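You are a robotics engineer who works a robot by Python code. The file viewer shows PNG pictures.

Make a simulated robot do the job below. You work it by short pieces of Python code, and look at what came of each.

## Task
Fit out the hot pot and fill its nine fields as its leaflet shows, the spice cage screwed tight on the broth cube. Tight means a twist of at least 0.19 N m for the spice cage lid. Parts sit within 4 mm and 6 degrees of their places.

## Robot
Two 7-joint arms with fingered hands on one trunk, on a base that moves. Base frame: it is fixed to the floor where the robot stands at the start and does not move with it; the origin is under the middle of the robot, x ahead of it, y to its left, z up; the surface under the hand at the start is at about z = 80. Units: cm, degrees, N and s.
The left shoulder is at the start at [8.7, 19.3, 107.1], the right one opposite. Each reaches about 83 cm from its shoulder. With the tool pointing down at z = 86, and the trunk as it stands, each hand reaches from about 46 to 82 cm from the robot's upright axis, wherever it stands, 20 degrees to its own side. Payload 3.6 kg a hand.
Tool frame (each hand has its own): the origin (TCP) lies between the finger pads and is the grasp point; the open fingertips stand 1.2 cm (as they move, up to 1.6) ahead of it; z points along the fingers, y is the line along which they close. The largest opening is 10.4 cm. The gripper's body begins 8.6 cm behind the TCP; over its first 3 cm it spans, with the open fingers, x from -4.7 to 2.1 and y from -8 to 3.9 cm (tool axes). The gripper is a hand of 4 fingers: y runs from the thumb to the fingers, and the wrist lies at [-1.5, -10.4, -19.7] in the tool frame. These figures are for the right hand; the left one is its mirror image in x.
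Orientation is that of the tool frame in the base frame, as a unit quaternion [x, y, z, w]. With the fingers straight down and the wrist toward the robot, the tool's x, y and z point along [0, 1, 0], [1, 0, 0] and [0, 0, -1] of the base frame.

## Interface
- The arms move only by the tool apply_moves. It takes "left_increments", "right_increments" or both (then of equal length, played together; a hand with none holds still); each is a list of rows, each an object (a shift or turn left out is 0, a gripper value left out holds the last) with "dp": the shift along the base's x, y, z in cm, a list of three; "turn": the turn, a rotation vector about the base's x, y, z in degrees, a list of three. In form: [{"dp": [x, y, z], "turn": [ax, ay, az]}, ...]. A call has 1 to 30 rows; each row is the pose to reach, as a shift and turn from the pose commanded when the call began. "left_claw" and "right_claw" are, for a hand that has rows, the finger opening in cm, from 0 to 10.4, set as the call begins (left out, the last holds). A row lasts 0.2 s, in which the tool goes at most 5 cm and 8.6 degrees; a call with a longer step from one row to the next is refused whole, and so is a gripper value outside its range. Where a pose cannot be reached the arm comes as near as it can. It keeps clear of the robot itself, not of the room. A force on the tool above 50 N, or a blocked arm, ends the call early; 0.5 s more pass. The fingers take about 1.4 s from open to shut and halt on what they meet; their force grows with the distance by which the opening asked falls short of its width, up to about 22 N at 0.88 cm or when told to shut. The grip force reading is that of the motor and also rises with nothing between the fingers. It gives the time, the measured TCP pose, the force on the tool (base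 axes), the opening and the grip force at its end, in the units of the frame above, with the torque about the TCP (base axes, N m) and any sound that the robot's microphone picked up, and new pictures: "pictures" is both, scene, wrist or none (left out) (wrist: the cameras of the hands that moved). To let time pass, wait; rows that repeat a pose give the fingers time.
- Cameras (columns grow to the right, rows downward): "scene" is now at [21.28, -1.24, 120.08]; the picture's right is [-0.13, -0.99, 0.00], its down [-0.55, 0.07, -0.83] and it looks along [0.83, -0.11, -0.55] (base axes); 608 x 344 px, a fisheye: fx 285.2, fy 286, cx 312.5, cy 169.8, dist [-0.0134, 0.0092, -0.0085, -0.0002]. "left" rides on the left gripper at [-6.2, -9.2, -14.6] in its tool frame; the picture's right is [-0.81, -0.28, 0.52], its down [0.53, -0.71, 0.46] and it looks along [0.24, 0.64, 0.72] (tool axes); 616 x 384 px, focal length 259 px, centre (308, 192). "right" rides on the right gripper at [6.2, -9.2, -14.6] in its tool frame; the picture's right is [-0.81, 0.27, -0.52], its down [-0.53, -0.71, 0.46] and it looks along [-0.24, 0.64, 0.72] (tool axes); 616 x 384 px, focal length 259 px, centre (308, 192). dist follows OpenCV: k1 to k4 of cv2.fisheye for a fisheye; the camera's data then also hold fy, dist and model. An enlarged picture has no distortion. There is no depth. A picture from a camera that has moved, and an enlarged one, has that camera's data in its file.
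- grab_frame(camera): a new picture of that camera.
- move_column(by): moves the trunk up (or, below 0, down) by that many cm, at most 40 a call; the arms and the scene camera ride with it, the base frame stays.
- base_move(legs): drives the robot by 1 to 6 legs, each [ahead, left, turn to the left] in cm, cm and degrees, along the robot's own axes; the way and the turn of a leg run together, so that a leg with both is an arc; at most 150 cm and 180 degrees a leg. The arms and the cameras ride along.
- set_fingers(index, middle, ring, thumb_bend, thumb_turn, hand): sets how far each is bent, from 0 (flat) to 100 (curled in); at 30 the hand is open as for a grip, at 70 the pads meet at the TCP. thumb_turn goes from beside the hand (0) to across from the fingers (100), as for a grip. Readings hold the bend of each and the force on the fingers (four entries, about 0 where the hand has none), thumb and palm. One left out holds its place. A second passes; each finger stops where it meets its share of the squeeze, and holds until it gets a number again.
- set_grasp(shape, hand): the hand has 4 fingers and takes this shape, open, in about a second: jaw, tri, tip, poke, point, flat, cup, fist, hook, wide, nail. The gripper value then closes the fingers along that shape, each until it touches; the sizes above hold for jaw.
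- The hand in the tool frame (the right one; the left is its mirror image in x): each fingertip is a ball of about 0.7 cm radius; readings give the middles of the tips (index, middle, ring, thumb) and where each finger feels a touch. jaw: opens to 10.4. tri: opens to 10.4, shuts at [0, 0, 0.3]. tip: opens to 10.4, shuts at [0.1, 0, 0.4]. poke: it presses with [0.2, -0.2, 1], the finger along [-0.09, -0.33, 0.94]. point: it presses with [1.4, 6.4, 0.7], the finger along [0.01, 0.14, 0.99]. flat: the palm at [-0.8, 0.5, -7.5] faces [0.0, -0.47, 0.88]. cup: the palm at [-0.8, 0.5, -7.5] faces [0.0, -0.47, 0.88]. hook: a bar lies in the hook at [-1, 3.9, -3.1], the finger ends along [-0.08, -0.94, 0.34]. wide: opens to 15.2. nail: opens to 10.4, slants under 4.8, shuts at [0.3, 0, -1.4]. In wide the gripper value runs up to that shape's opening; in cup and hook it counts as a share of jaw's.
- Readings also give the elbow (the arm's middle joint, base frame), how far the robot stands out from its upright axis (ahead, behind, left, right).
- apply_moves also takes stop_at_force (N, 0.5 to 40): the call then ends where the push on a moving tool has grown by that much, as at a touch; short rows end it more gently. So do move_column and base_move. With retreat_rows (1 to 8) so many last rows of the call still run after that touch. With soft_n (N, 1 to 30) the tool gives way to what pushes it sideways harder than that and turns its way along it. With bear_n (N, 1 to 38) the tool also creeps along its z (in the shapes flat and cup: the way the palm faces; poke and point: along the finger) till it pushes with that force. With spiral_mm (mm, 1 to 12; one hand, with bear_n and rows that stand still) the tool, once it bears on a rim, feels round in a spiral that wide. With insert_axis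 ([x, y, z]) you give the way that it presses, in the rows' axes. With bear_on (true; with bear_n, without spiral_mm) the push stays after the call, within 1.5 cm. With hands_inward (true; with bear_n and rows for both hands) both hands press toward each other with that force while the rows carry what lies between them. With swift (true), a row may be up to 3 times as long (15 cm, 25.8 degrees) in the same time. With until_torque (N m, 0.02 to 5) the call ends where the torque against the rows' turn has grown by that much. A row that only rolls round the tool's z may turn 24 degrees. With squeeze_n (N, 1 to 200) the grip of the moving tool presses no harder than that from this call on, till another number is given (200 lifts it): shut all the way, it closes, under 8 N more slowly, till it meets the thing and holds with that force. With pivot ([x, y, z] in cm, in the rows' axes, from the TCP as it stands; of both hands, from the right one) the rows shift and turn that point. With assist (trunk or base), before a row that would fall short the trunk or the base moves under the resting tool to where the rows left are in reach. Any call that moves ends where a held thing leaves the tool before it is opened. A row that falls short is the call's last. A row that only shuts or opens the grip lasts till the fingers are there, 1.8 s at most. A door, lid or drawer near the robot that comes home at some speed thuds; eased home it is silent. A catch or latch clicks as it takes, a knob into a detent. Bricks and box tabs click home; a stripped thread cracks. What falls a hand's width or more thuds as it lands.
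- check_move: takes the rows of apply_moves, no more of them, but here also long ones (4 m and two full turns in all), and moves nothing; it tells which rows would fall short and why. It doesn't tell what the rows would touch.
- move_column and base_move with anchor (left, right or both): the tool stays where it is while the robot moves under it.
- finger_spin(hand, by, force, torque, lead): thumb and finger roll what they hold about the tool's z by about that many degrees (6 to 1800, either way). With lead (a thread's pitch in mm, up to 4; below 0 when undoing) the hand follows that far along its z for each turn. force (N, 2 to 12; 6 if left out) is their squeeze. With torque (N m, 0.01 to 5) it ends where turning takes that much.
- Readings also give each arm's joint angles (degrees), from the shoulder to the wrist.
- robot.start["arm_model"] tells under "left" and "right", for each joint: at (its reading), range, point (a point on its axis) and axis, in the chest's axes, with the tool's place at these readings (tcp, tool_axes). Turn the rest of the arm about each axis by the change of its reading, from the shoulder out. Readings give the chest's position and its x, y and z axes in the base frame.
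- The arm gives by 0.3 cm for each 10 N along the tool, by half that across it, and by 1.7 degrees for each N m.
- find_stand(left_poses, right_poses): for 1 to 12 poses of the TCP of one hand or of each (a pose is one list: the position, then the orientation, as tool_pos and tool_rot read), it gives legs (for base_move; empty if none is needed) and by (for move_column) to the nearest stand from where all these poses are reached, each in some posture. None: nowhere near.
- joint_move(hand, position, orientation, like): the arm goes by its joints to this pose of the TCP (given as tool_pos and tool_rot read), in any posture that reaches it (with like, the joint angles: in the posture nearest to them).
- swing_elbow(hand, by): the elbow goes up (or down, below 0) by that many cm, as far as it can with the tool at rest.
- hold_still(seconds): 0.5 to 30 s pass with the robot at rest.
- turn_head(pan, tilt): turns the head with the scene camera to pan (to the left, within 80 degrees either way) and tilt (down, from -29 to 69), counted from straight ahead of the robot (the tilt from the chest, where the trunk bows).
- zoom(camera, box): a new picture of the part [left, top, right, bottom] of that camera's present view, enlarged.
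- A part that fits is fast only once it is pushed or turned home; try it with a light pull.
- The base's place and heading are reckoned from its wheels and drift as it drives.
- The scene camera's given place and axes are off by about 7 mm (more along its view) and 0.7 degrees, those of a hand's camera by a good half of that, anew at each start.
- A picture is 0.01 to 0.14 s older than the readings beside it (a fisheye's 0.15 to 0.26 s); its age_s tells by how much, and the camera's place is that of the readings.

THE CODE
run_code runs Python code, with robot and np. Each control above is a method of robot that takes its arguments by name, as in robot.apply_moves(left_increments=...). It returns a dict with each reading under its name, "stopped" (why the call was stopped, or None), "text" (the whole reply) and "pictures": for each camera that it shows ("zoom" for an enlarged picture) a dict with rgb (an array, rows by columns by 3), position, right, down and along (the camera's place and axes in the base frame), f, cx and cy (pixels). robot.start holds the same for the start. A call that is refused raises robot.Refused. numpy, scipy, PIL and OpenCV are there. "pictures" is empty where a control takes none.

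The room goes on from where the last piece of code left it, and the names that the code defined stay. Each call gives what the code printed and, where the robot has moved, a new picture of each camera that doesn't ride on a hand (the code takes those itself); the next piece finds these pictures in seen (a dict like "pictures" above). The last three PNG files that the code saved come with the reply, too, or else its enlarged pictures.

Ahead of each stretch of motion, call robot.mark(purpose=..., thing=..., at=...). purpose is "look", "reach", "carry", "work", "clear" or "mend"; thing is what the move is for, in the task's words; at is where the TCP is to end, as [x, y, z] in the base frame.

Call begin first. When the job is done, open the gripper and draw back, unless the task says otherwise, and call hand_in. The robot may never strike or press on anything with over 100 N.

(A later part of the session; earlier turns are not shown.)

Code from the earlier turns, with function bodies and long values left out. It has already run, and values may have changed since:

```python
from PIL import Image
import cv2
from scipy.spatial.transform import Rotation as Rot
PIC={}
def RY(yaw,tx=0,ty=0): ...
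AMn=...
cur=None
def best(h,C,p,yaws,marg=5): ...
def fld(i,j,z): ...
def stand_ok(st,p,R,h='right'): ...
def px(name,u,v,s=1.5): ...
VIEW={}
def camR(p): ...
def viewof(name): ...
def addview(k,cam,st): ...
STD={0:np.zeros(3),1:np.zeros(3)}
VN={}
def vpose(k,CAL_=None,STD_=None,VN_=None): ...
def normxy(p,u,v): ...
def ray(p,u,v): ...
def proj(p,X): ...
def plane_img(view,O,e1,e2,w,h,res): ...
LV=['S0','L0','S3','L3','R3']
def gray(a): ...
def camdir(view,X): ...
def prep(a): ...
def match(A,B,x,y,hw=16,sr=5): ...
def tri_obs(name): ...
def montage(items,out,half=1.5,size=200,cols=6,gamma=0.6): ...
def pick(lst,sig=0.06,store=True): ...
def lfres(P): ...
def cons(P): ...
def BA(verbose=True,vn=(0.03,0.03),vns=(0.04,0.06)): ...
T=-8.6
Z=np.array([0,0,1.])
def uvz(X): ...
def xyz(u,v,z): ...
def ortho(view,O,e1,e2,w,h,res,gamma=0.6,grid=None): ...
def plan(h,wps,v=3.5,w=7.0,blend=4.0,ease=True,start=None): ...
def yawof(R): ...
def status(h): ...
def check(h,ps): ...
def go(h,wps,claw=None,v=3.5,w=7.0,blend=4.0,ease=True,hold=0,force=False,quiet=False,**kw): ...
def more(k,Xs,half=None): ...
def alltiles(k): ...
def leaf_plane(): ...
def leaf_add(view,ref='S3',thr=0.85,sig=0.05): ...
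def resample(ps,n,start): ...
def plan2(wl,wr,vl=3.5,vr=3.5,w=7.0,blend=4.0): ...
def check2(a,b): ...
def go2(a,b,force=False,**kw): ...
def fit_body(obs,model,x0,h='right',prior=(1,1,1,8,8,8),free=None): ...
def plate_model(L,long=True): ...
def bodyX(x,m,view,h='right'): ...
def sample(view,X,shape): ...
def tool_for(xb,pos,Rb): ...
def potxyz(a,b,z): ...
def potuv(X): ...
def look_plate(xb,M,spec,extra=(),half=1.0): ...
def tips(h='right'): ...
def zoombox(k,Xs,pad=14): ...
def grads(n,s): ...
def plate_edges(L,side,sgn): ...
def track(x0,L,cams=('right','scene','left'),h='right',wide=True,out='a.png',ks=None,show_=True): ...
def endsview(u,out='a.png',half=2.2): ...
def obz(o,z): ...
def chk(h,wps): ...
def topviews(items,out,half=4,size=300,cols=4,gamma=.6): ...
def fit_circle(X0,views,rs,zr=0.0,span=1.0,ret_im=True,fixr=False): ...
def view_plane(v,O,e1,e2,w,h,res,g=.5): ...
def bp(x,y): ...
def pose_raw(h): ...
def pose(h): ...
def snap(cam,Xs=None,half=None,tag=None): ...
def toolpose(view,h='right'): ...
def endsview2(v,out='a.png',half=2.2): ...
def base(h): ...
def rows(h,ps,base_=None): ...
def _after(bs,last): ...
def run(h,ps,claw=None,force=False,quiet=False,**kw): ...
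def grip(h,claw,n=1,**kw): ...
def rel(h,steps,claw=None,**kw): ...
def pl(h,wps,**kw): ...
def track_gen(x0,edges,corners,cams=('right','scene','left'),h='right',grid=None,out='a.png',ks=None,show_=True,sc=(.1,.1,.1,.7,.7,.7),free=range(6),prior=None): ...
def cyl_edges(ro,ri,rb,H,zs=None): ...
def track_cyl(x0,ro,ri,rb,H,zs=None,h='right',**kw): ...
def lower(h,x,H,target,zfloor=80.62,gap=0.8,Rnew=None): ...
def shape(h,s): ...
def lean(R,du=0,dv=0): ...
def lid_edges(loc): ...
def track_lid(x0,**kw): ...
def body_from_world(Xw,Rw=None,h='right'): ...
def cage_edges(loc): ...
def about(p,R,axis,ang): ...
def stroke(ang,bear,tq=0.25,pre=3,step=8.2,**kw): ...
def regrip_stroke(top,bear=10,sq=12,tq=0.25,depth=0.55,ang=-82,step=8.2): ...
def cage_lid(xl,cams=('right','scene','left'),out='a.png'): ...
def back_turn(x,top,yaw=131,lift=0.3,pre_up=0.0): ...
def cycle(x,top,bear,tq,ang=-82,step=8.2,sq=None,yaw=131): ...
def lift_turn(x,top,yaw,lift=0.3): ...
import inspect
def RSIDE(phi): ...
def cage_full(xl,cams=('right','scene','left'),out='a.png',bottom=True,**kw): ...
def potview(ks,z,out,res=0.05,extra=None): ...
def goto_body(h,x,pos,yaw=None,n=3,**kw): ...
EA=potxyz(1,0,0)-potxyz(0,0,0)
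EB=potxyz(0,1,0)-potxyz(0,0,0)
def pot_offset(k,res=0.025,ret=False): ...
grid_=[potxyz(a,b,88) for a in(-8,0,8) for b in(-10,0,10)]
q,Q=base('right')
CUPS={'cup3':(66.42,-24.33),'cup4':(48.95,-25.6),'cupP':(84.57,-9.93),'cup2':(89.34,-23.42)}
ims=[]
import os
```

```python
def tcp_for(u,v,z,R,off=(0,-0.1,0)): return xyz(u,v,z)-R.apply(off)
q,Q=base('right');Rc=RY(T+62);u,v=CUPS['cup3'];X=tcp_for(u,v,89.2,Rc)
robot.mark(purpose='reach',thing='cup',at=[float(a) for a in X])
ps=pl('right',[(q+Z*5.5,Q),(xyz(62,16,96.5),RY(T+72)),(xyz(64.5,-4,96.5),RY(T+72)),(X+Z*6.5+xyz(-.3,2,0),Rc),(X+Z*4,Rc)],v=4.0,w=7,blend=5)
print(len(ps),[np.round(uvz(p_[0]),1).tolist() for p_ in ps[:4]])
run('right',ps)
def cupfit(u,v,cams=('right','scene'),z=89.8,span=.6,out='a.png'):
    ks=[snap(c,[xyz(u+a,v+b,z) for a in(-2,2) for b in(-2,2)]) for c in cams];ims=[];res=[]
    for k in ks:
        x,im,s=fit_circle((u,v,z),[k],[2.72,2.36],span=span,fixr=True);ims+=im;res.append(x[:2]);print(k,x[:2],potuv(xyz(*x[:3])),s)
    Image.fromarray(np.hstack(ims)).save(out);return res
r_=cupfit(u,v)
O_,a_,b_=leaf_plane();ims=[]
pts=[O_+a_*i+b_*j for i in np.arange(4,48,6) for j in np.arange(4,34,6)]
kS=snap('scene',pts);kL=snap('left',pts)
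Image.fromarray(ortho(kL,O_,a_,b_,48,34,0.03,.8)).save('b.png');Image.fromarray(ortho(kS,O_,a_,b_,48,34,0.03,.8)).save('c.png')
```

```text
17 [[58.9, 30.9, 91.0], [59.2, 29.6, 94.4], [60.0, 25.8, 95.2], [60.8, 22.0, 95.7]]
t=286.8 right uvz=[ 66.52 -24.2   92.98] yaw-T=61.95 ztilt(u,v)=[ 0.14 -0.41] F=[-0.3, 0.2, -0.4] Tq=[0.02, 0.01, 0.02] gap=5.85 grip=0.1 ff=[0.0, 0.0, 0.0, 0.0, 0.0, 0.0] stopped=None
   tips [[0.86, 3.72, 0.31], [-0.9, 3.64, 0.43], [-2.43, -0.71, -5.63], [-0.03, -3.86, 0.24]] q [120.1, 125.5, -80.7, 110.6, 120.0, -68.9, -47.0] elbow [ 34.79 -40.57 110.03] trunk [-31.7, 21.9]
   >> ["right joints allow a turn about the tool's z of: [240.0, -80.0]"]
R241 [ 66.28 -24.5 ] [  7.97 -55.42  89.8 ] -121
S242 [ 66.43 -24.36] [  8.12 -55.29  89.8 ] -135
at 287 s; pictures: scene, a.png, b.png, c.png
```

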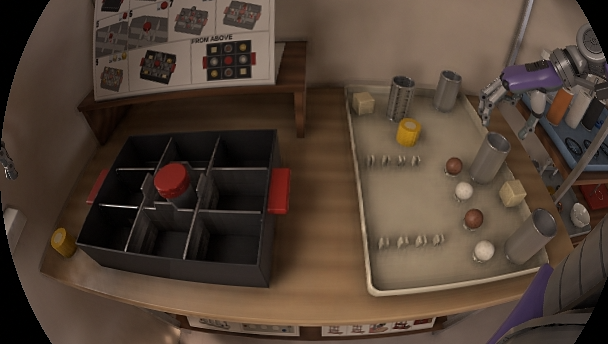

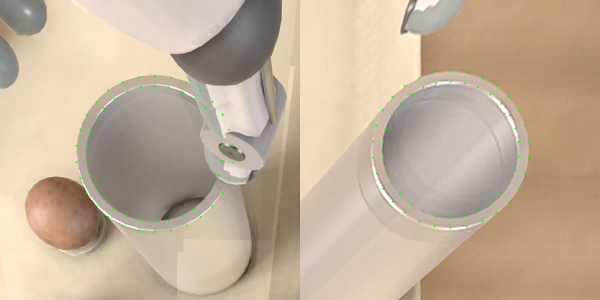

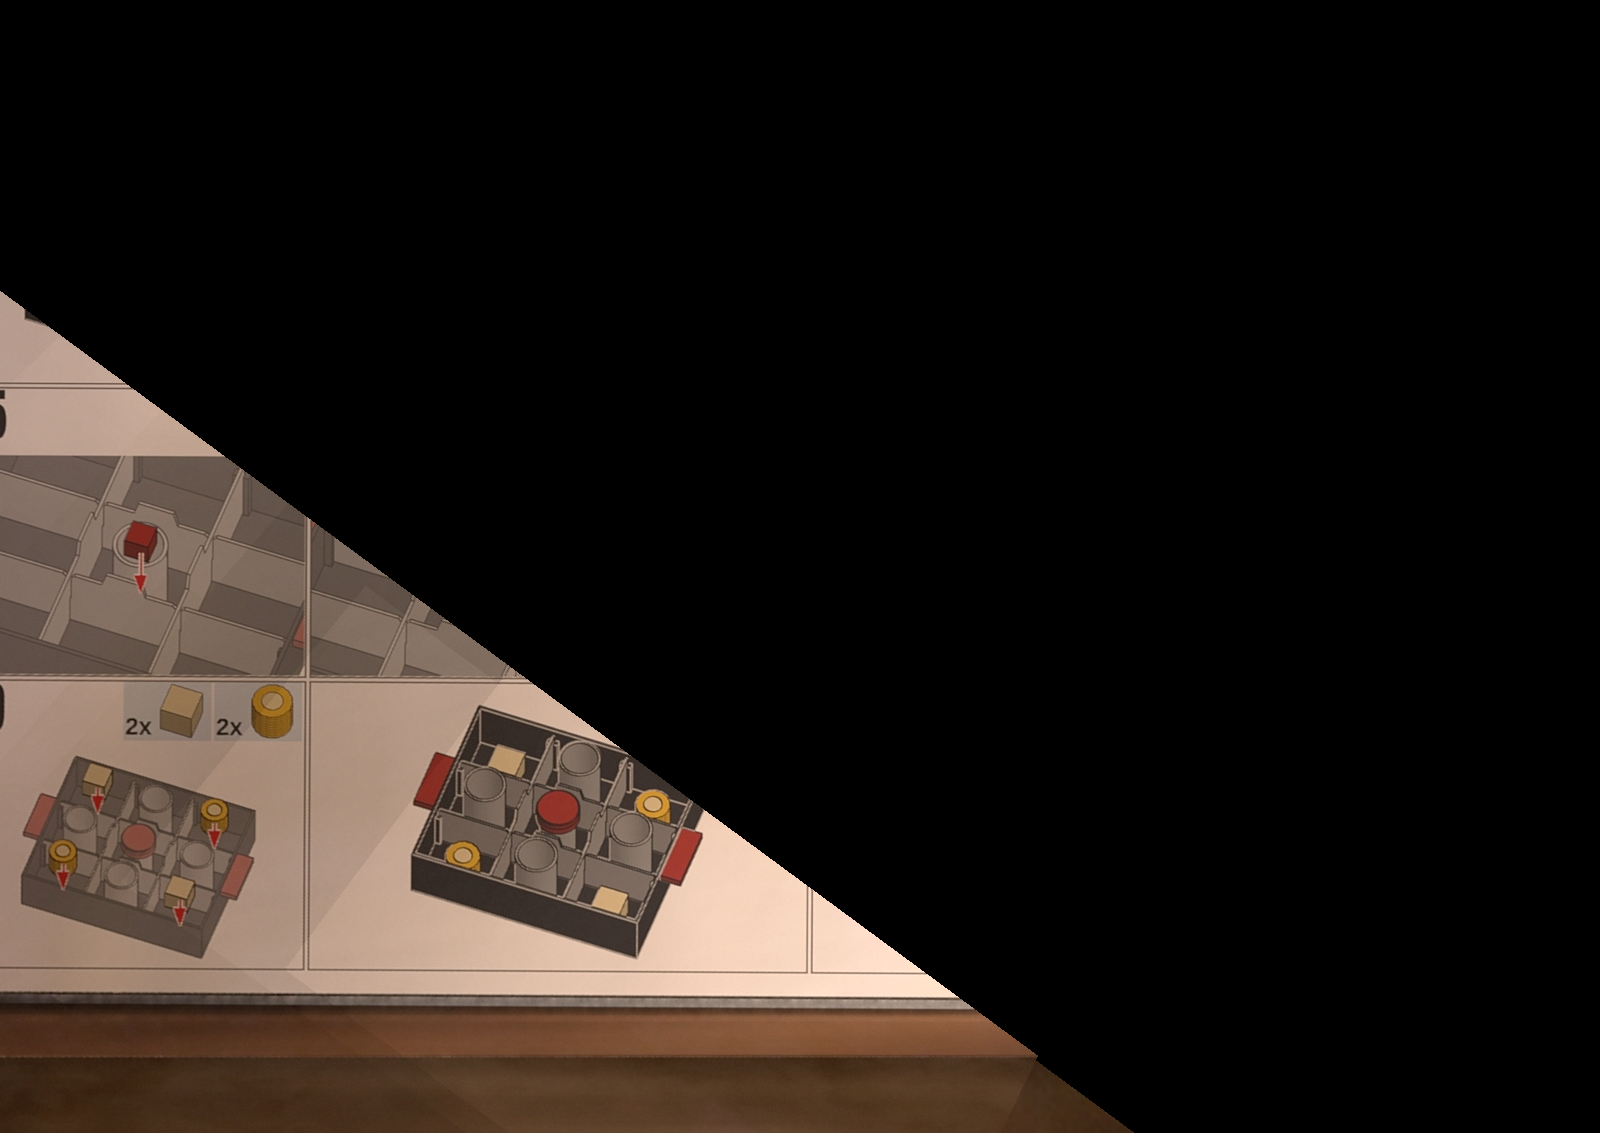

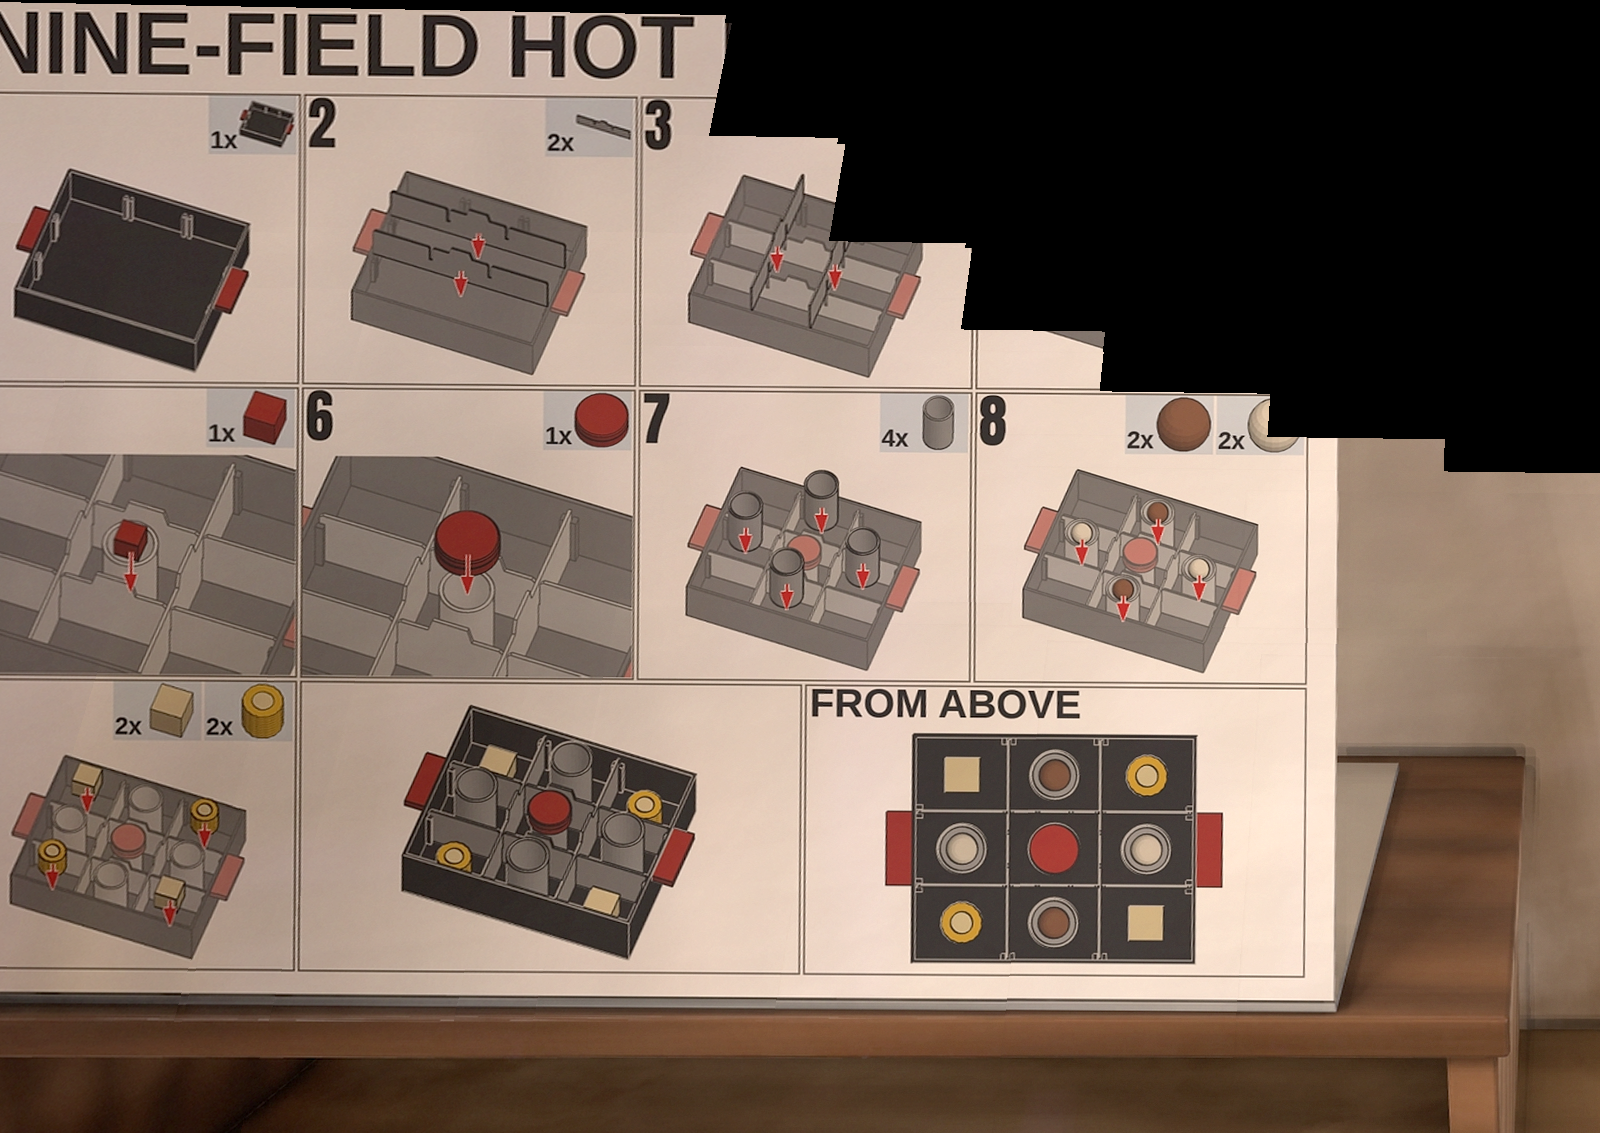

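```python
parts={'cupP':(84.57,-9.93,85.5),'cup2':(89.34,-23.42,85.5),'cup4':(48.95,-25.6,85.5),'tofu1':(86.2,-1.9,83),'tofu2':(60,-28.7,83),'corn1':(76.37,-10.19,83),'b1':(66.7,-17.5,82.5),'w1':(61.5,-17.5,82.5),'b2':(56.5,-17.5,82.5),'w2':(51,-17.5,82.5),'corn2':(48.15,56.83,82.5)}
kT=snap('scene',[xyz(*p_) for p_ in parts.values()]+[xyz(84.57,-9.93,89),xyz(89.34,-23.42,89),xyz(48.95,-25.6,89)],half=0.7)
kTR=snap('right',[xyz(*p_) for p_ in parts.values()])
montage([(n,xyz(*p_),kT) for n,p_ in parts.items()],'a.png',half=6,size=400,cols=4)
montage([(n,xyz(*p_),kTR) for n,p_ in parts.items()][:10],'b.png',half=6,size=400,cols=4)
print(kT,kTR)
```

```text
S245 R246
at 287 s; pictures: a.png, b.png
```

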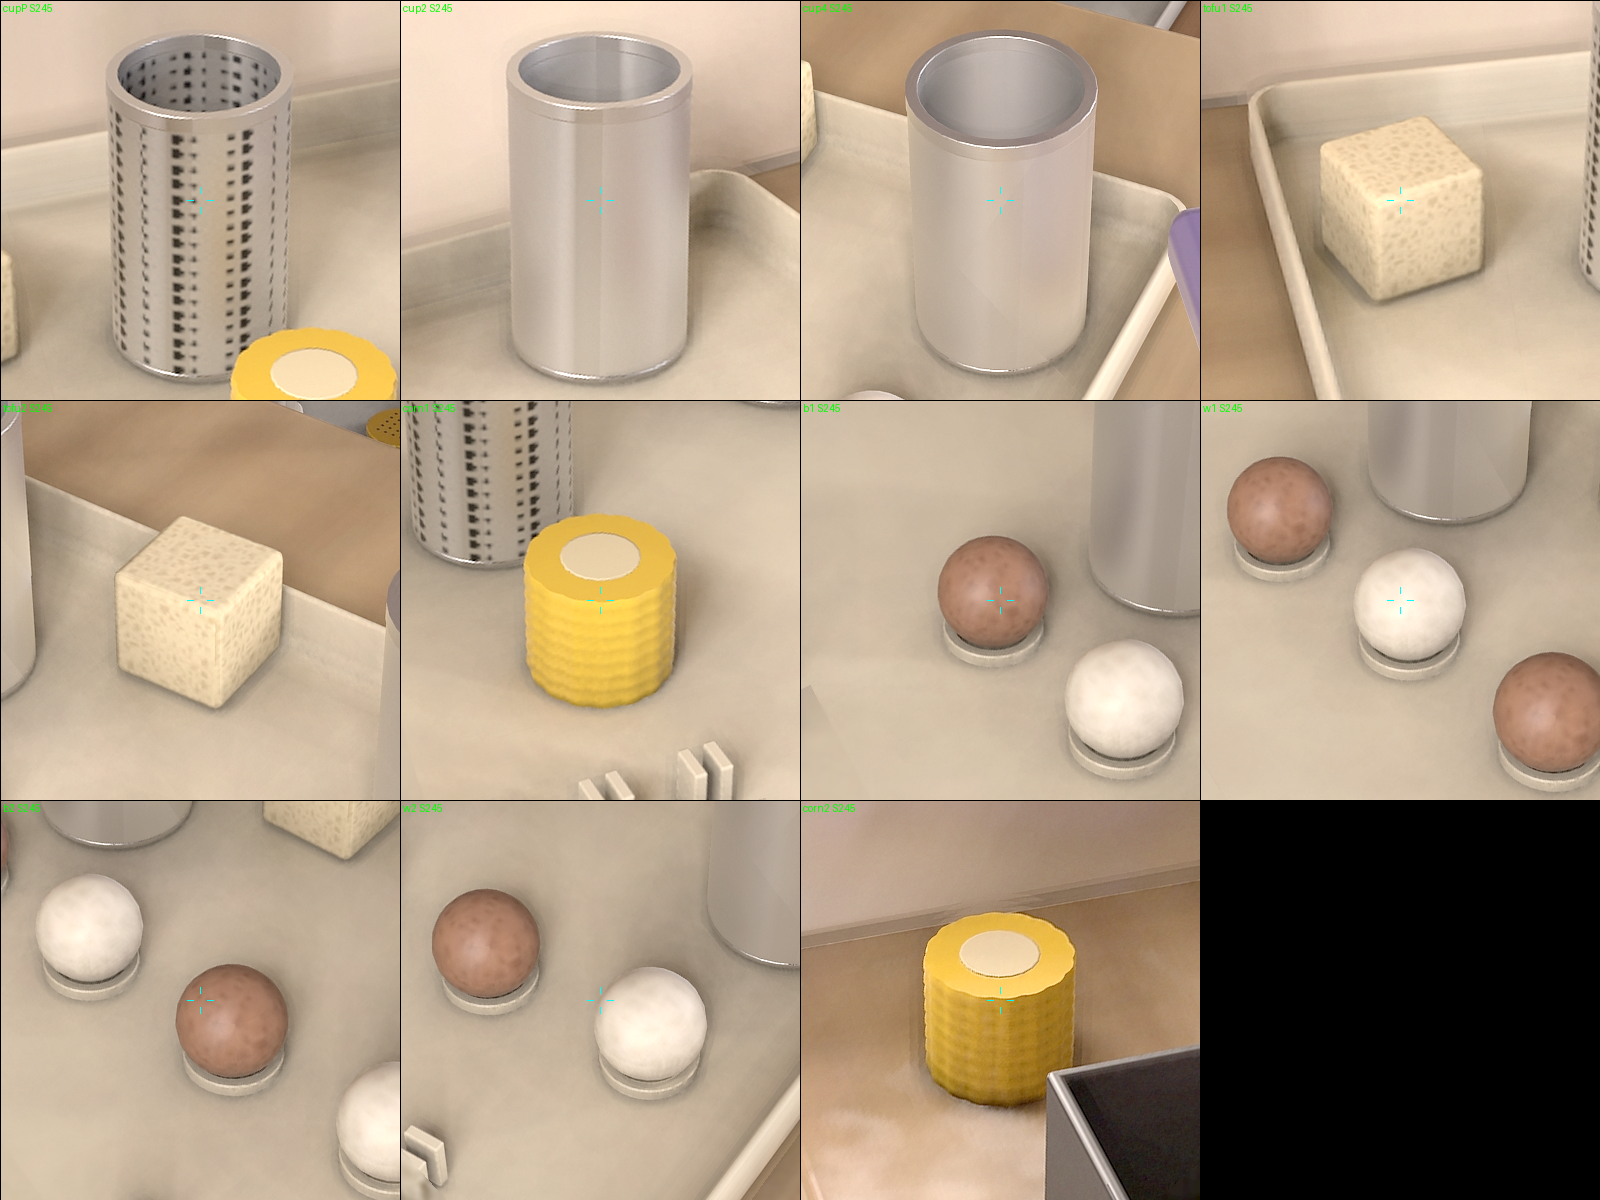

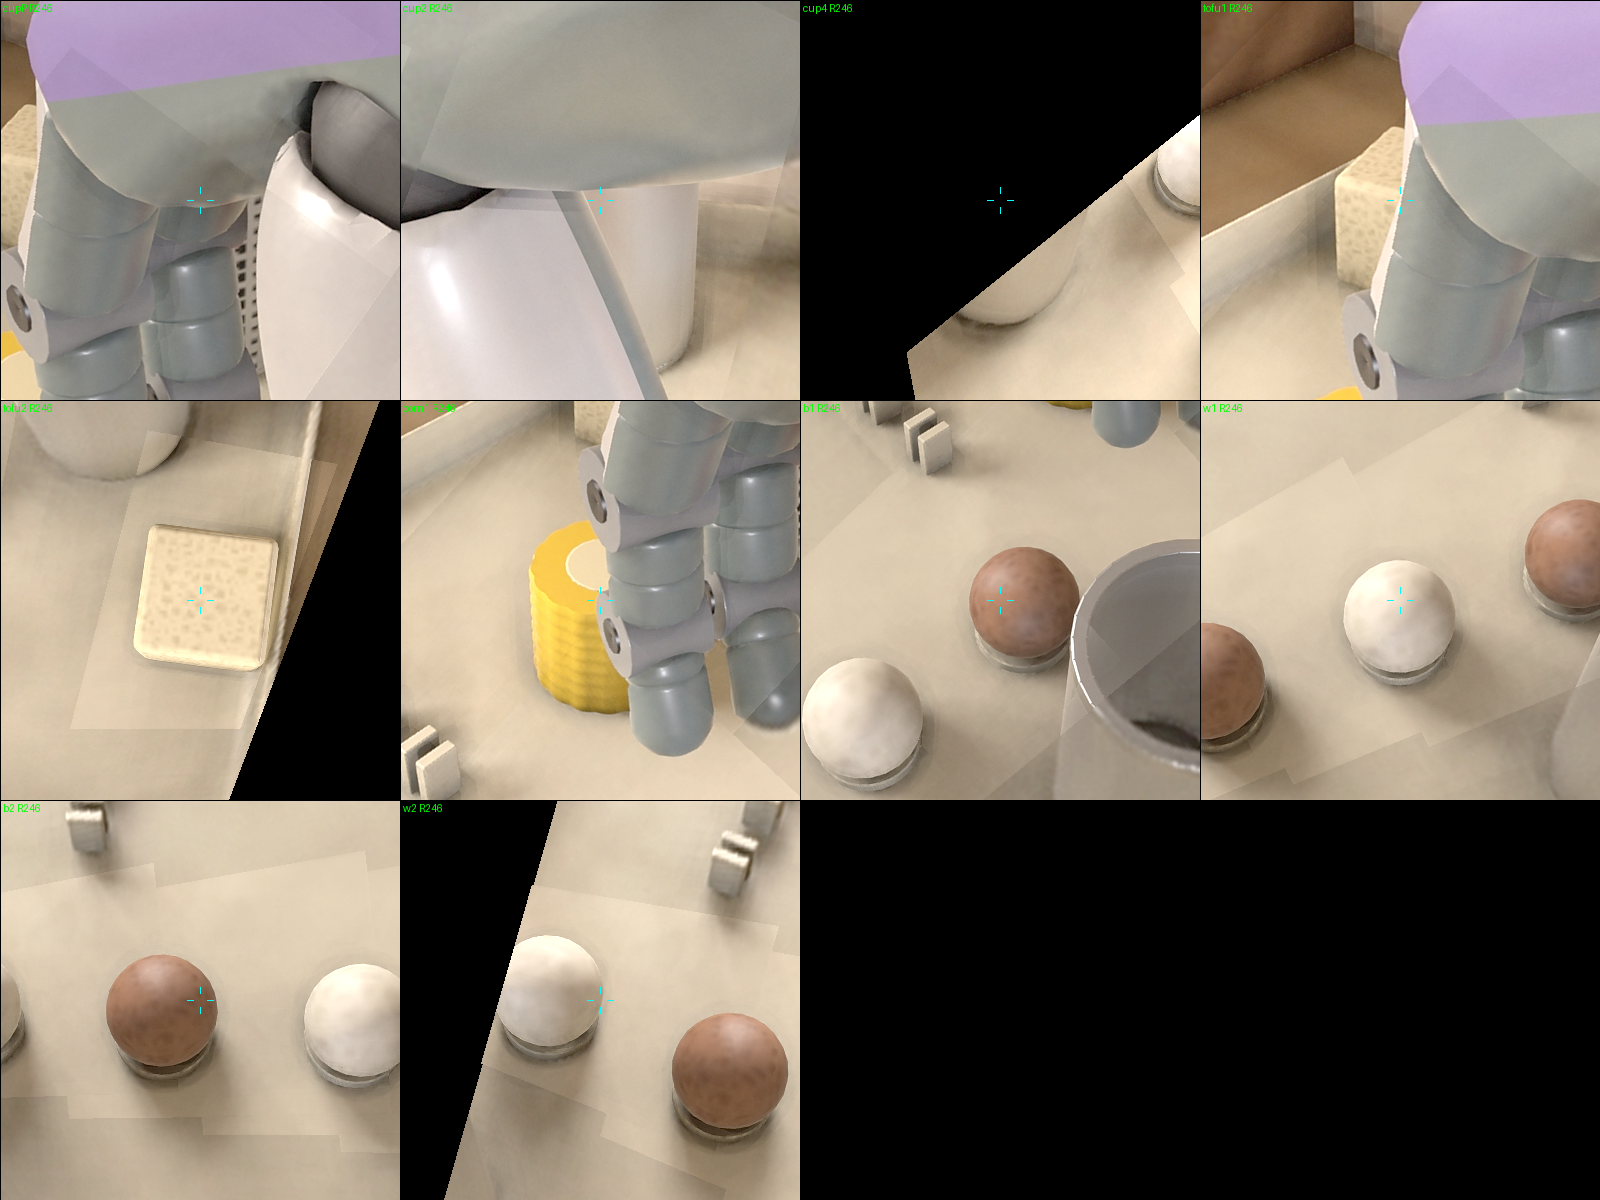

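```python
oR=pick([(1024,601),(1399,616),(161,1010),(548,990)],store=False)
montage([(n,xyz(*p_),kT) for n,p_ in parts.items()],'c.png',half=6,size=400,cols=4);os.remove('c.png')
oS=pick([(993,591),(1409,604),(232,1020),(650,1023)],store=False)
def tri2(obs):
    A=np.zeros((3,3));b=np.zeros(3);L=[]
    for o in obs:
        c,R=vpose(o[1]);d=R@o[2];P=np.eye(3)-np.outer(d,d);A+=P;b+=P@c;L.append((P,c))
    X=np.linalg.solve(A,b);return X,[round(float(np.linalg.norm(P@(X-c))),2) for P,c in L]
BALL={}
for a,b in zip(oR,oS):
    X,e=tri2([a,b]);BALL[a[0]]=uvz(X);print(a[0],uvz(X),e)
def cup_pick(u,v,R,z=89.15,claw=7.4):
    X=tcp_for(u,v,z,R);p,Rp=pose('right');q,Q=base('right')
    run('right',pl('right',[(X+Z*2.2,R),(X,R)],v=1.6,blend=1.5),claw=claw,quiet=True)
    print('at',uvz(pose('right')[0]),'want',uvz(X))
    grip('right',0,n=1,squeeze_n=10)
    return track_cyl(body_from_world(xyz(u,v,89.8)),2.74,2.36,2.68,9.18,cams=('right','scene'))
xc=cup_pick(66.35,-24.43,Rc)
```

```text
b1 [ 67.4  -17.82  82.18] [0.04, 0.04]
w1 [ 61.38 -17.82  82.18] [0.05, 0.05]
b2 [ 55.37 -17.72  82.23] [0.04, 0.04]
w2 [ 49.37 -17.77  82.23] [0.01, 0.01]
at [ 66.35 -24.3   89.16] want [ 66.4  -24.34  89.15]
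t=289.7 right uvz=[ 66.34 -24.3   89.18] yaw-T=62.09 ztilt(u,v)=[ 0.15 -0.51] F=[0.4, -0.5, -0.1] Tq=[0.02, -0.03, -0.01] gap=4.7 grip=9.8 ff=[3.1, 2.7, 0.0, 0.1, 6.2, 0.1] stopped=None
   tips [[0.93, 3.03, 0.34], [-0.92, 3.07, 0.32], [-2.37, -0.68, -5.7], [-0.06, -3.2, 0.32]] q [120.4, 126.2, -88.0, 111.1, 118.8, -63.3, -50.8] elbow [ 34.52 -40.31 109.3 ] trunk [-31.7, 21.9]
   >> ['left_mean force: [-0.14, 0.02, 0.05]', 'right_mean force: [-0.09, 0.18, 0.13]', 'right_touch: [[0.72, 2.51, 0.41], [-0.85, 2.52, 0.37], -, [-0.07, -2.59, 0.32]]', "right joints allow a turn about the tool's z of: [180.0, -100.0]"]
t 289.7 x [ 0.04 -0.21 -0.68 -0.56  0.52  0.  ] scores [-188, -188, -188, -188, -184, -184]
   top [  7.89 -55.39  89.86] bottom [  7.89 -55.35  80.68]
at 290 s; pictures: scene, a.png
```

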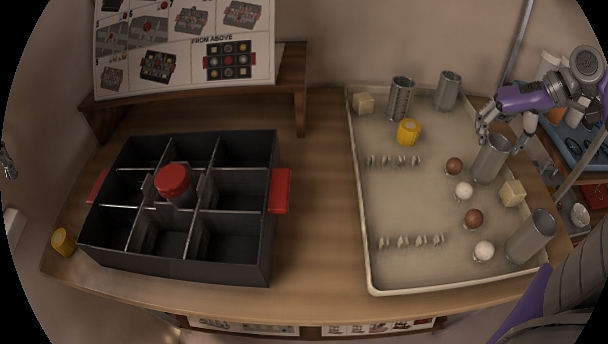

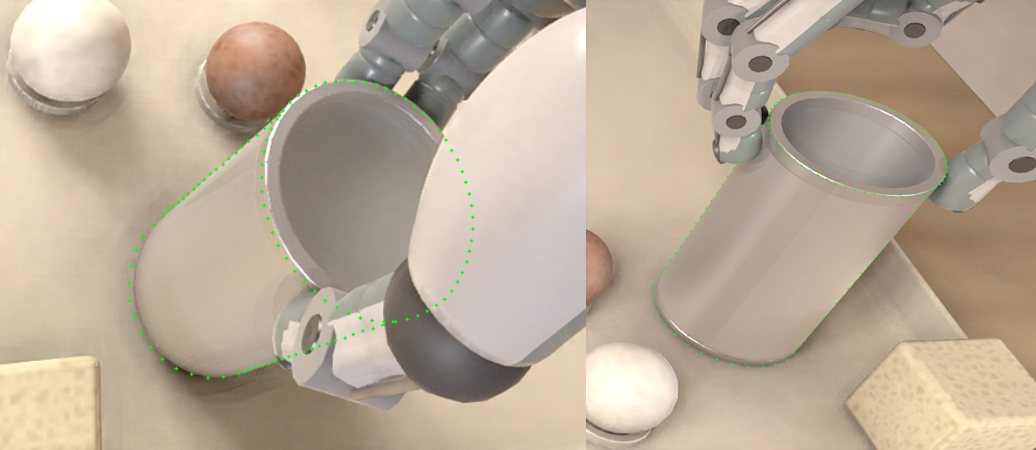

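```python
def carry_cup(x,ab,yaw,via,zc=99.6,zh=98.2,v=3.6):
    q,Q=base('right');tp,tR=tool_for(x,potxyz(*ab,zh+0.65),RY(T+yaw))
    robot.mark(purpose='carry',thing='cup',at=[float(a) for a in tp-Z*(zh+0.65-89.8)])
    ym=(yawof(Q)+T+yaw)/2
    wps=[(q+Z*(zc-0.8-q[2]),Q)]+[(xyz(u_,v_,zc+.5),RY(T+y_)) for u_,v_,y_ in via]+[(tp+Z*(zc+.7-tp[2]),tR),(tp,tR)]
    ps=pl('right',wps,v=v,w=7,blend=4);print(len(ps))
    run('right',ps)
    return track_cyl(x,2.74,2.36,2.68,9.18,grid=[.3,.3,.3,5,5,0])
xc=carry_cup(xc,(8,0),85,[(66.4,0,75)])
```

```text
20
t=294.1 right uvz=[66.53 31.06 98.16] yaw-T=84.85 ztilt(u,v)=[ 0.34 -0.79] F=[-0.2, 0.1, -0.5] Tq=[0.0, 0.02, -0.01] gap=4.53 grip=9.8 ff=[5.2, 4.4, 0.0, 0.0, 9.5, 0.1] stopped=None
   tips [[0.96, 2.86, 0.51], [-0.93, 2.99, 0.37], [-2.5, -0.52, -6.57], [0.15, -3.15, 0.3]] q [119.2, 33.0, -67.2, 91.4, 83.1, -74.5, 5.3] elbow [ 64.38  -6.23 108.32] trunk [-31.7, 21.9]
   >> ['right_touch: [[0.75, 2.55, 0.39], [-0.81, 2.5, 0.35], -, [-0.01, -2.74, 0.29]]', "right joints allow a turn about the tool's z of: [160.0, -80.0]"]
t 294.1 x [ 0.16 -0.16 -1.13 -0.18  0.1   0.  ] scores [-255, -254, -254, -254, -254, -244]
   top [ 7.94  0.01 99.29] bottom [ 7.98 -0.09 90.11]
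at 294 s; pictures: scene, a.png
```

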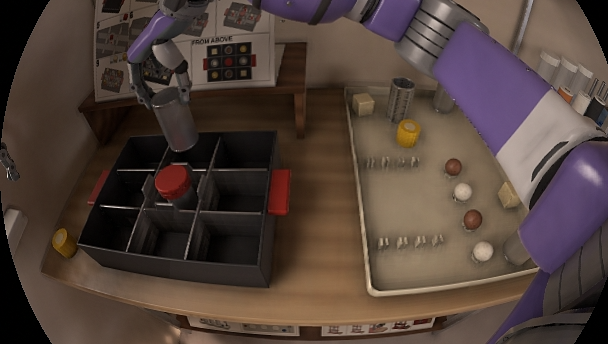

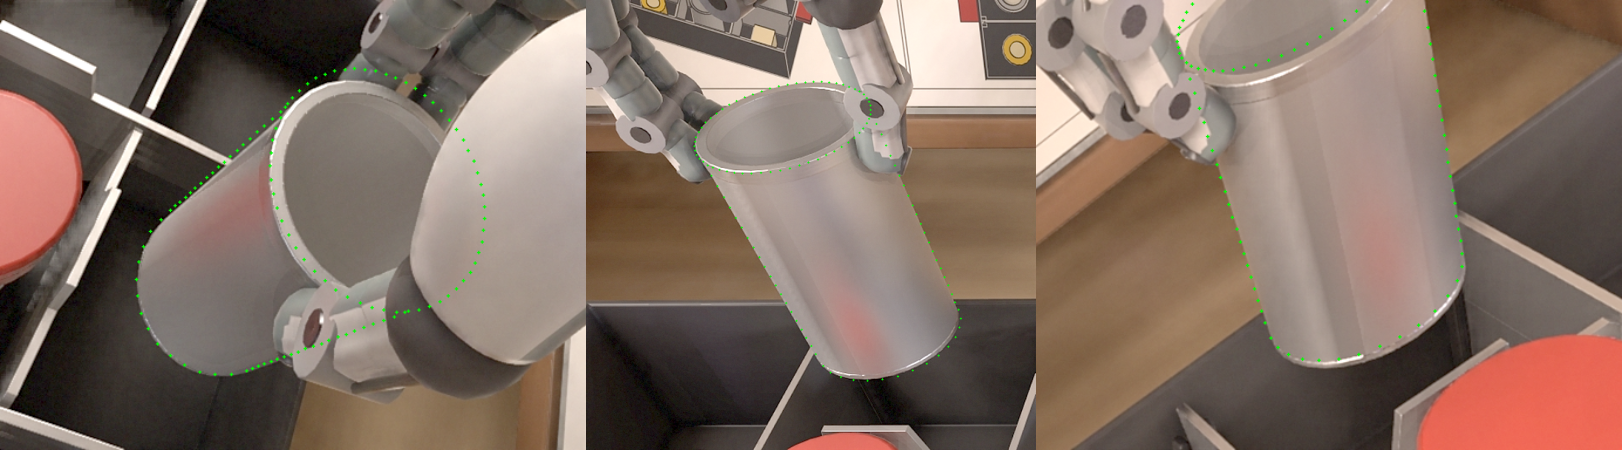

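```python
def reg(k,verbose=True):
    VN[k]=np.zeros(6)
    o=pot_offset(k);d=[]
    for ax in'ab':
        L=[v for n,v in o.items() if n[0]==ax and v is not None and v[1]>0.12]
        d.append(float(np.median([v[0] for v in L])) if L else 0.)
        if verbose: print(f'  {k} {ax}',[float(v[0]) for v in L],end='')
    if verbose: print()
    v=VIEW[k];Rz=Rot.from_euler('z',STD[v['stand']][2],degrees=True).as_matrix()
    VN[k]=np.r_[v['R'].T@Rz.T@(-d[0]*EA-d[1]*EB),0,0,0];return d
def regsnaps(cams=('right','scene','left')):
    ks={c:snap(c,grid_) for c in cams}
    for k in ks.values(): reg(k)
    return ks
def cup_in_pot(x,zs=4.5,**kw):
    ks=regsnaps();x=track_cyl(x,2.74,2.36,2.68,9.18,zs=zs,ks=ks,grid=[.3,.3,.3,2,2,0],prior=np.array([9,9,9,1.,1.,9]),**kw);return x
xc[2]=-0.85
goto_body('right',xc,potxyz(8,0,89.8+0.5),n=1,force=True,quiet=True) if False else None
def down_to(h,x,pos,v=2.0,**kw):
    p,R=pose(h);Rb=R*Rot.from_rotvec(x[3:],degrees=True);tp,tR=tool_for(x,pos,RY(yawof(Rb)));q,Q=base(h);d=tp-p;Q2=tR*R.inv()*Q
    return run(h,pl(h,[(q+d*[1,1,0.3],Q2),(q+d,Q2)],v=v,blend=2),**kw)
down_to('right',xc,potxyz(8,0,89.8+0.5))
xc=cup_in_pot(xc)
```

```text
t=295.8 right uvz=[66.51 31.09 89.46] yaw-T=84.85 ztilt(u,v)=[0.35 0.12] F=[-0.2, 0.4, -0.6] Tq=[0.03, 0.01, -0.01] gap=4.53 grip=9.4 ff=[4.8, 4.7, 0.0, 0.0, 9.4, 0.0] stopped=None
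   tips [[0.96, 2.86, 0.51], [-0.93, 2.99, 0.37], [-2.5, -0.52, -6.57], [0.01, -3.32, 0.3]] q [110.7, 35.4, -71.5, 94.7, 76.8, -64.8, 5.5] elbow [ 63.67  -7.92 103.86] trunk [-31.7, 21.9]
   >> ['right_touch: [[0.74, 2.61, 0.38], [-0.78, 2.49, 0.35], -, [0.04, -2.78, 0.36]]', "right joints allow a turn about the tool's z of: [170.0, -90.0]"]
  R252 a [0.01, 0.06, 0.06, 0.09]  R252 b [0.01, -0.01, 0.01]
  S253 a [0.01, 0.01, 0.01, 0.04]  S253 b [0.06, 0.06, 0.09, 0.06]
  L254 a [0.09, 0.11, 0.09, 0.14]  L254 b [-0.16, -0.21, -0.19, -0.24]
t 295.8 x [-0.02 -0.08 -0.55 -0.27  0.53  0.  ] scores [-200, -200, -200, -200, -200, -199]
   top [ 8.11  0.09 90.01] bottom [ 8.09  0.16 80.83]
at 296 s; pictures: scene, a.png
```

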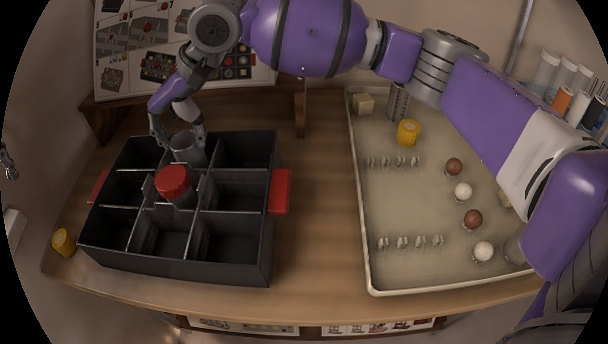

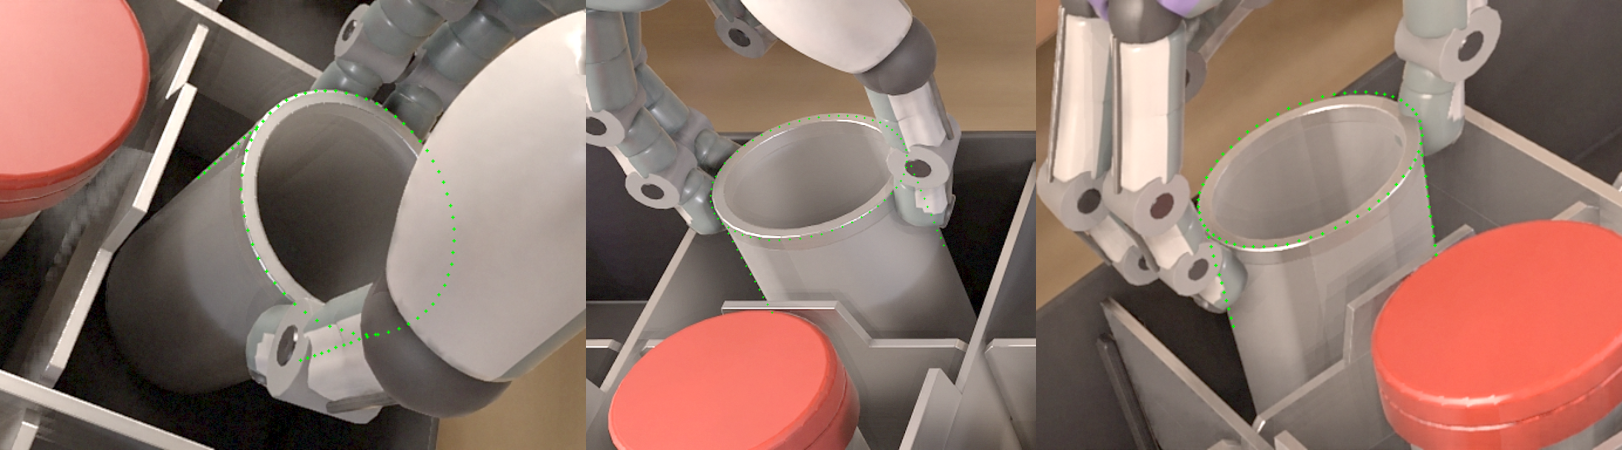

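```python
def setdown(h,da,db,gap,claw,thing,f=2.0):
    d=uvz(da*EA+db*EB);n=max(1,int(round((gap-0.1)/0.15)))
    st=[(d[0]*min(1,(i+1)/n),d[1]*min(1,(i+1)/n),-0.13*(i+1)) for i in range(int(np.ceil((gap+0.35)/0.13)))]
    rel(h,st,stop_at_force=f)
    robot.mark(purpose='clear',thing=thing,at=[float(a) for a in pose(h)[0]+Z*6])
    grip(h,claw,n=1)
setdown('right',-0.1,-0.13,0.25,6.3,'cup')
def cup_final(ab,cams=('right','scene','left')):
    ks=regsnaps(cams);ims=[];res=[]
    for k in ks.values():
        x,im,s=fit_circle(np.r_[uvz(potxyz(*ab,0))[:2],89.78],[k],[2.72,2.36],span=.45,fixr=True);ims+=im;res.append(potuv(xyz(*x[:3]))[:2]);print(k,res[-1],s)
    Image.fromarray(np.hstack(ims)).save('b.png');print('mean',np.mean(res,0))
cup_final((8,0))
```

```text
t=297.1 right uvz=[66.44 31.01 89.26] yaw-T=84.90 ztilt(u,v)=[0.21 0.15] F=[0.2, 0.6, 1.3] Tq=[-0.01, 0.03, 0.0] gap=4.53 grip=10.3 ff=[4.8, 5.0, 0.0, 0.1, 9.5, 0.0] stopped=stopped in row 4 (right hand): the force on the tool changed by as much as was asked; the commanded pose now lies on the row's line, as far along as the tool got
   tips [[0.96, 2.86, 0.51], [-0.93, 2.99, 0.37], [-2.5, -0.52, -6.57], [0.01, -3.32, 0.3]] q [110.5, 35.6, -71.4, 95.0, 76.7, -64.8, 5.6] elbow [ 64.3   -8.07 103.7 ] trunk [-31.8, 21.9]
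   >> ['right_touch: [[0.73, 2.49, 0.39], [-0.76, 2.52, 0.47], -, [-0.06, -2.6, 0.27]]', "right joints allow a turn about the tool's z of: [170.0, -90.0]", "stopped in row 4 (right hand): the force on the tool changed by as much as was asked; the commanded pose now lies on the row's line, as far along as the tool got"]
t=298.4 right uvz=[66.44 31.   89.24] yaw-T=84.89 ztilt(u,v)=[0.21 0.16] F=[-0.6, -0.8, 0.5] Tq=[0.01, 0.01, -0.01] gap=6.36 grip=0.1 ff=[0.0, 0.0, 0.1, 0.0, 0.1, 0.1] stopped=None
   tips [[0.94, 3.77, 0.35], [-0.9, 3.93, 0.32], [-2.48, -0.66, -5.57], [-0.07, -3.91, 0.25]] q [110.5, 35.6, -71.4, 95.0, 76.7, -64.7, 5.6] elbow [ 64.3   -8.07 103.7 ] trunk [-31.8, 21.9]
   >> ['left_mean force: [0.11, -0.21, -0.17]', 'right_mean force: [0.18, 0.24, 0.37]', "right joints allow a turn about the tool's z of: [170.0, -90.0]"]
  R255 a [0.01, 0.04, 0.01, 0.01]  R255 b [0.04, 0.01, -0.01]
  S256 a [0.01, 0.01, 0.01, 0.04]  S256 b [0.06, 0.06, 0.06, 0.06]
  L257 a [0.09, 0.14, 0.11, 0.14]  L257 b [-0.19, -0.24, -0.19, -0.24]
R255 [8.08 0.1 ] -113
S256 [8.19 0.12] -154
L257 [8.17 0.02] -136
mean [8.15 0.08]
at 298 s; pictures: scene, b.png
```

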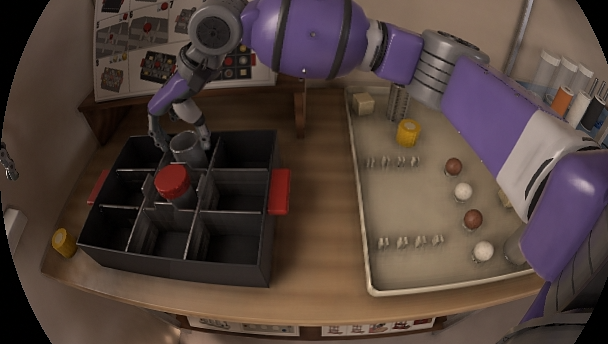

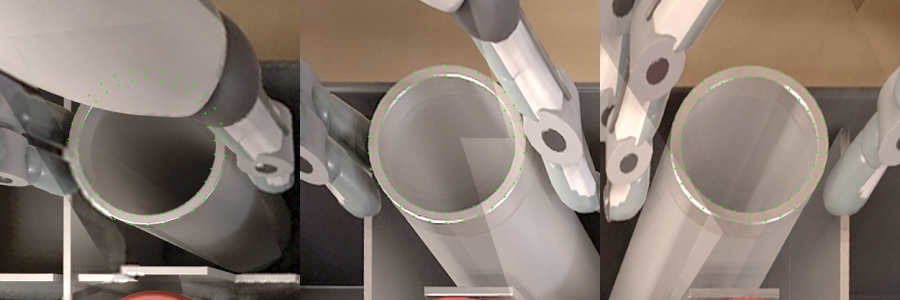

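```python
def to_cup(n,yaw,via):
    q,Q=base('right');R=RY(T+yaw);u,v=CUPS[n];X=tcp_for(u,v,89.15,R)
    robot.mark(purpose='reach',thing='cup',at=[float(a) for a in X])
    last=xyz(via[-1][0],via[-1][1],0)-X*[1,1,0];last*=1.5/np.linalg.norm(last)
    ps=pl('right',[(q+Z*5.0,Q)]+[(xyz(u_,v_,95.5),RY(T+y_)) for u_,v_,y_ in via]+[(X+Z*6+last,R),(X+Z*3.8,R)],v=4.0,w=7,blend=4)
    print(len(ps),[np.round(uvz(p_[0]),1).tolist() for p_ in ps[:4]]);run('right',ps)
    r_=cupfit(u,v);return np.mean(r_,0),R
uv,Rc=to_cup('cupP',55,[(68.5,5,72)])
```

```text
15 [[66.4, 31.0, 91.2], [66.6, 29.4, 94.3], [66.9, 25.5, 94.5], [67.2, 21.6, 94.7]]
t=301.8 right uvz=[ 84.67 -10.01  92.9 ] yaw-T=55.26 ztilt(u,v)=[-0.24 -0.13] F=[0.5, -0.6, -0.7] Tq=[0.03, 0.0, 0.0] gap=6.37 grip=0.1 ff=[0.0, 0.0, 0.0, 0.1, 0.0, 0.0] stopped=None
   tips [[0.94, 3.77, 0.35], [-0.9, 3.93, 0.32], [-2.53, -0.68, -5.51], [-0.07, -3.91, 0.25]] q [99.6, 85.3, -56.7, 84.9, 102.3, -65.5, -25.1] elbow [ 54.48 -32.03 108.12] trunk [-31.8, 21.9]
   >> ["right joints allow a turn about the tool's z of: [190.0, -70.0]"]
R258 [84.57 -9.97] [ 26.23 -40.87  89.8 ] -131
S259 [84.57 -9.94] [ 26.23 -40.84  89.8 ] -124
at 302 s; pictures: scene, a.png
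```

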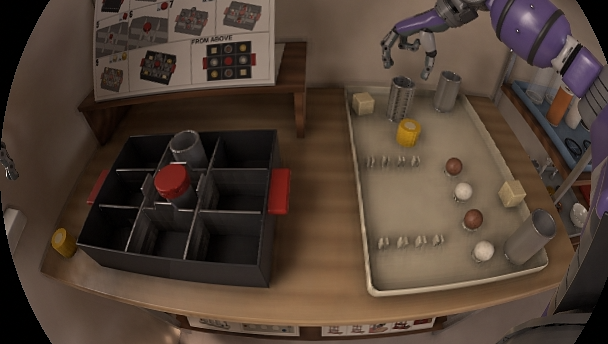

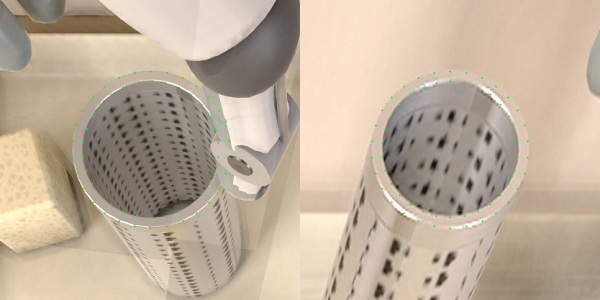

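```python
xc=cup_pick(*uv,Rc,z=89.05)
assert cur['right_finger_gap']>4 and abs(xc[0])<.5
xc=carry_cup(xc,(0,10),62,[(68,4,62),(61,27,62)],zh=98.6)
```

```text
at [84.58 -9.82 89.11] want [84.63 -9.88 89.05]
t=305.0 right uvz=[84.59 -9.81 89.14] yaw-T=54.82 ztilt(u,v)=[-0.09 -0.02] F=[-0.2, -0.2, -0.5] Tq=[0.01, -0.01, -0.02] gap=4.54 grip=10.2 ff=[4.7, 4.7, 0.1, 0.1, 9.3, 0.0] stopped=None
   tips [[0.97, 2.79, 0.39], [-0.86, 2.8, 0.38], [-2.52, -0.7, -5.98], [0.1, -3.25, 0.28]] q [94.8, 86.2, -59.0, 86.2, 103.3, -58.5, -26.0] elbow [ 54.02 -32.39 107.73] trunk [-31.7, 21.9]
   >> ['left_mean force: [-0.17, -0.1, -0.14]', 'right_mean force: [0.1, -0.01, 0.02]', 'right_touch: [[0.8, 2.43, 0.42], [-0.7, 2.32, 0.35], -, [0.11, -2.85, 0.31]]', "right joints allow a turn about the tool's z of: [200.0, -70.0]"]
t 305.0 x [ 0.04 -0.27 -0.73  0.16  0.38 -0.  ] scores [-182, -182, -182, -182, -181, -180]
   top [ 26.06 -40.91  89.87] bottom [ 25.98 -40.9   80.7 ]
22
t=309.9 right uvz=[58.63 41.21 98.35] yaw-T=62.04 ztilt(u,v)=[0.21 0.02] F=[-0.1, 0.7, -0.2] Tq=[0.01, -0.02, -0.03] gap=4.52 grip=10.1 ff=[4.6, 4.7, 0.0, 0.0, 9.1, 0.0] stopped=None
   tips [[0.97, 2.79, 0.39], [-0.86, 2.8, 0.38], [-2.44, -0.47, -6.62], [0.1, -3.25, 0.28]] q [120.8, 12.0, -68.9, 89.0, 60.2, -84.1, 43.7] elbow [ 61.17   4.8  108.1 ] trunk [-31.7, 21.9]
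   >> ['right_touch: [[0.82, 2.33, 0.39], [-0.72, 2.29, 0.39], -, [-0.01, -2.79, 0.3]]', "right joints allow a turn about the tool's z of: [90.0, -90.0]"]
t 309.9 x [-0.1  -0.19 -1.13  0.81  0.24 -0.  ] scores [-310, -309, -309, -309, -305, -305]
   top [ 0.2  10.06 99.48] bottom [ 0.14  9.97 90.3 ]
at 310 s; pictures: scene, a.png
```

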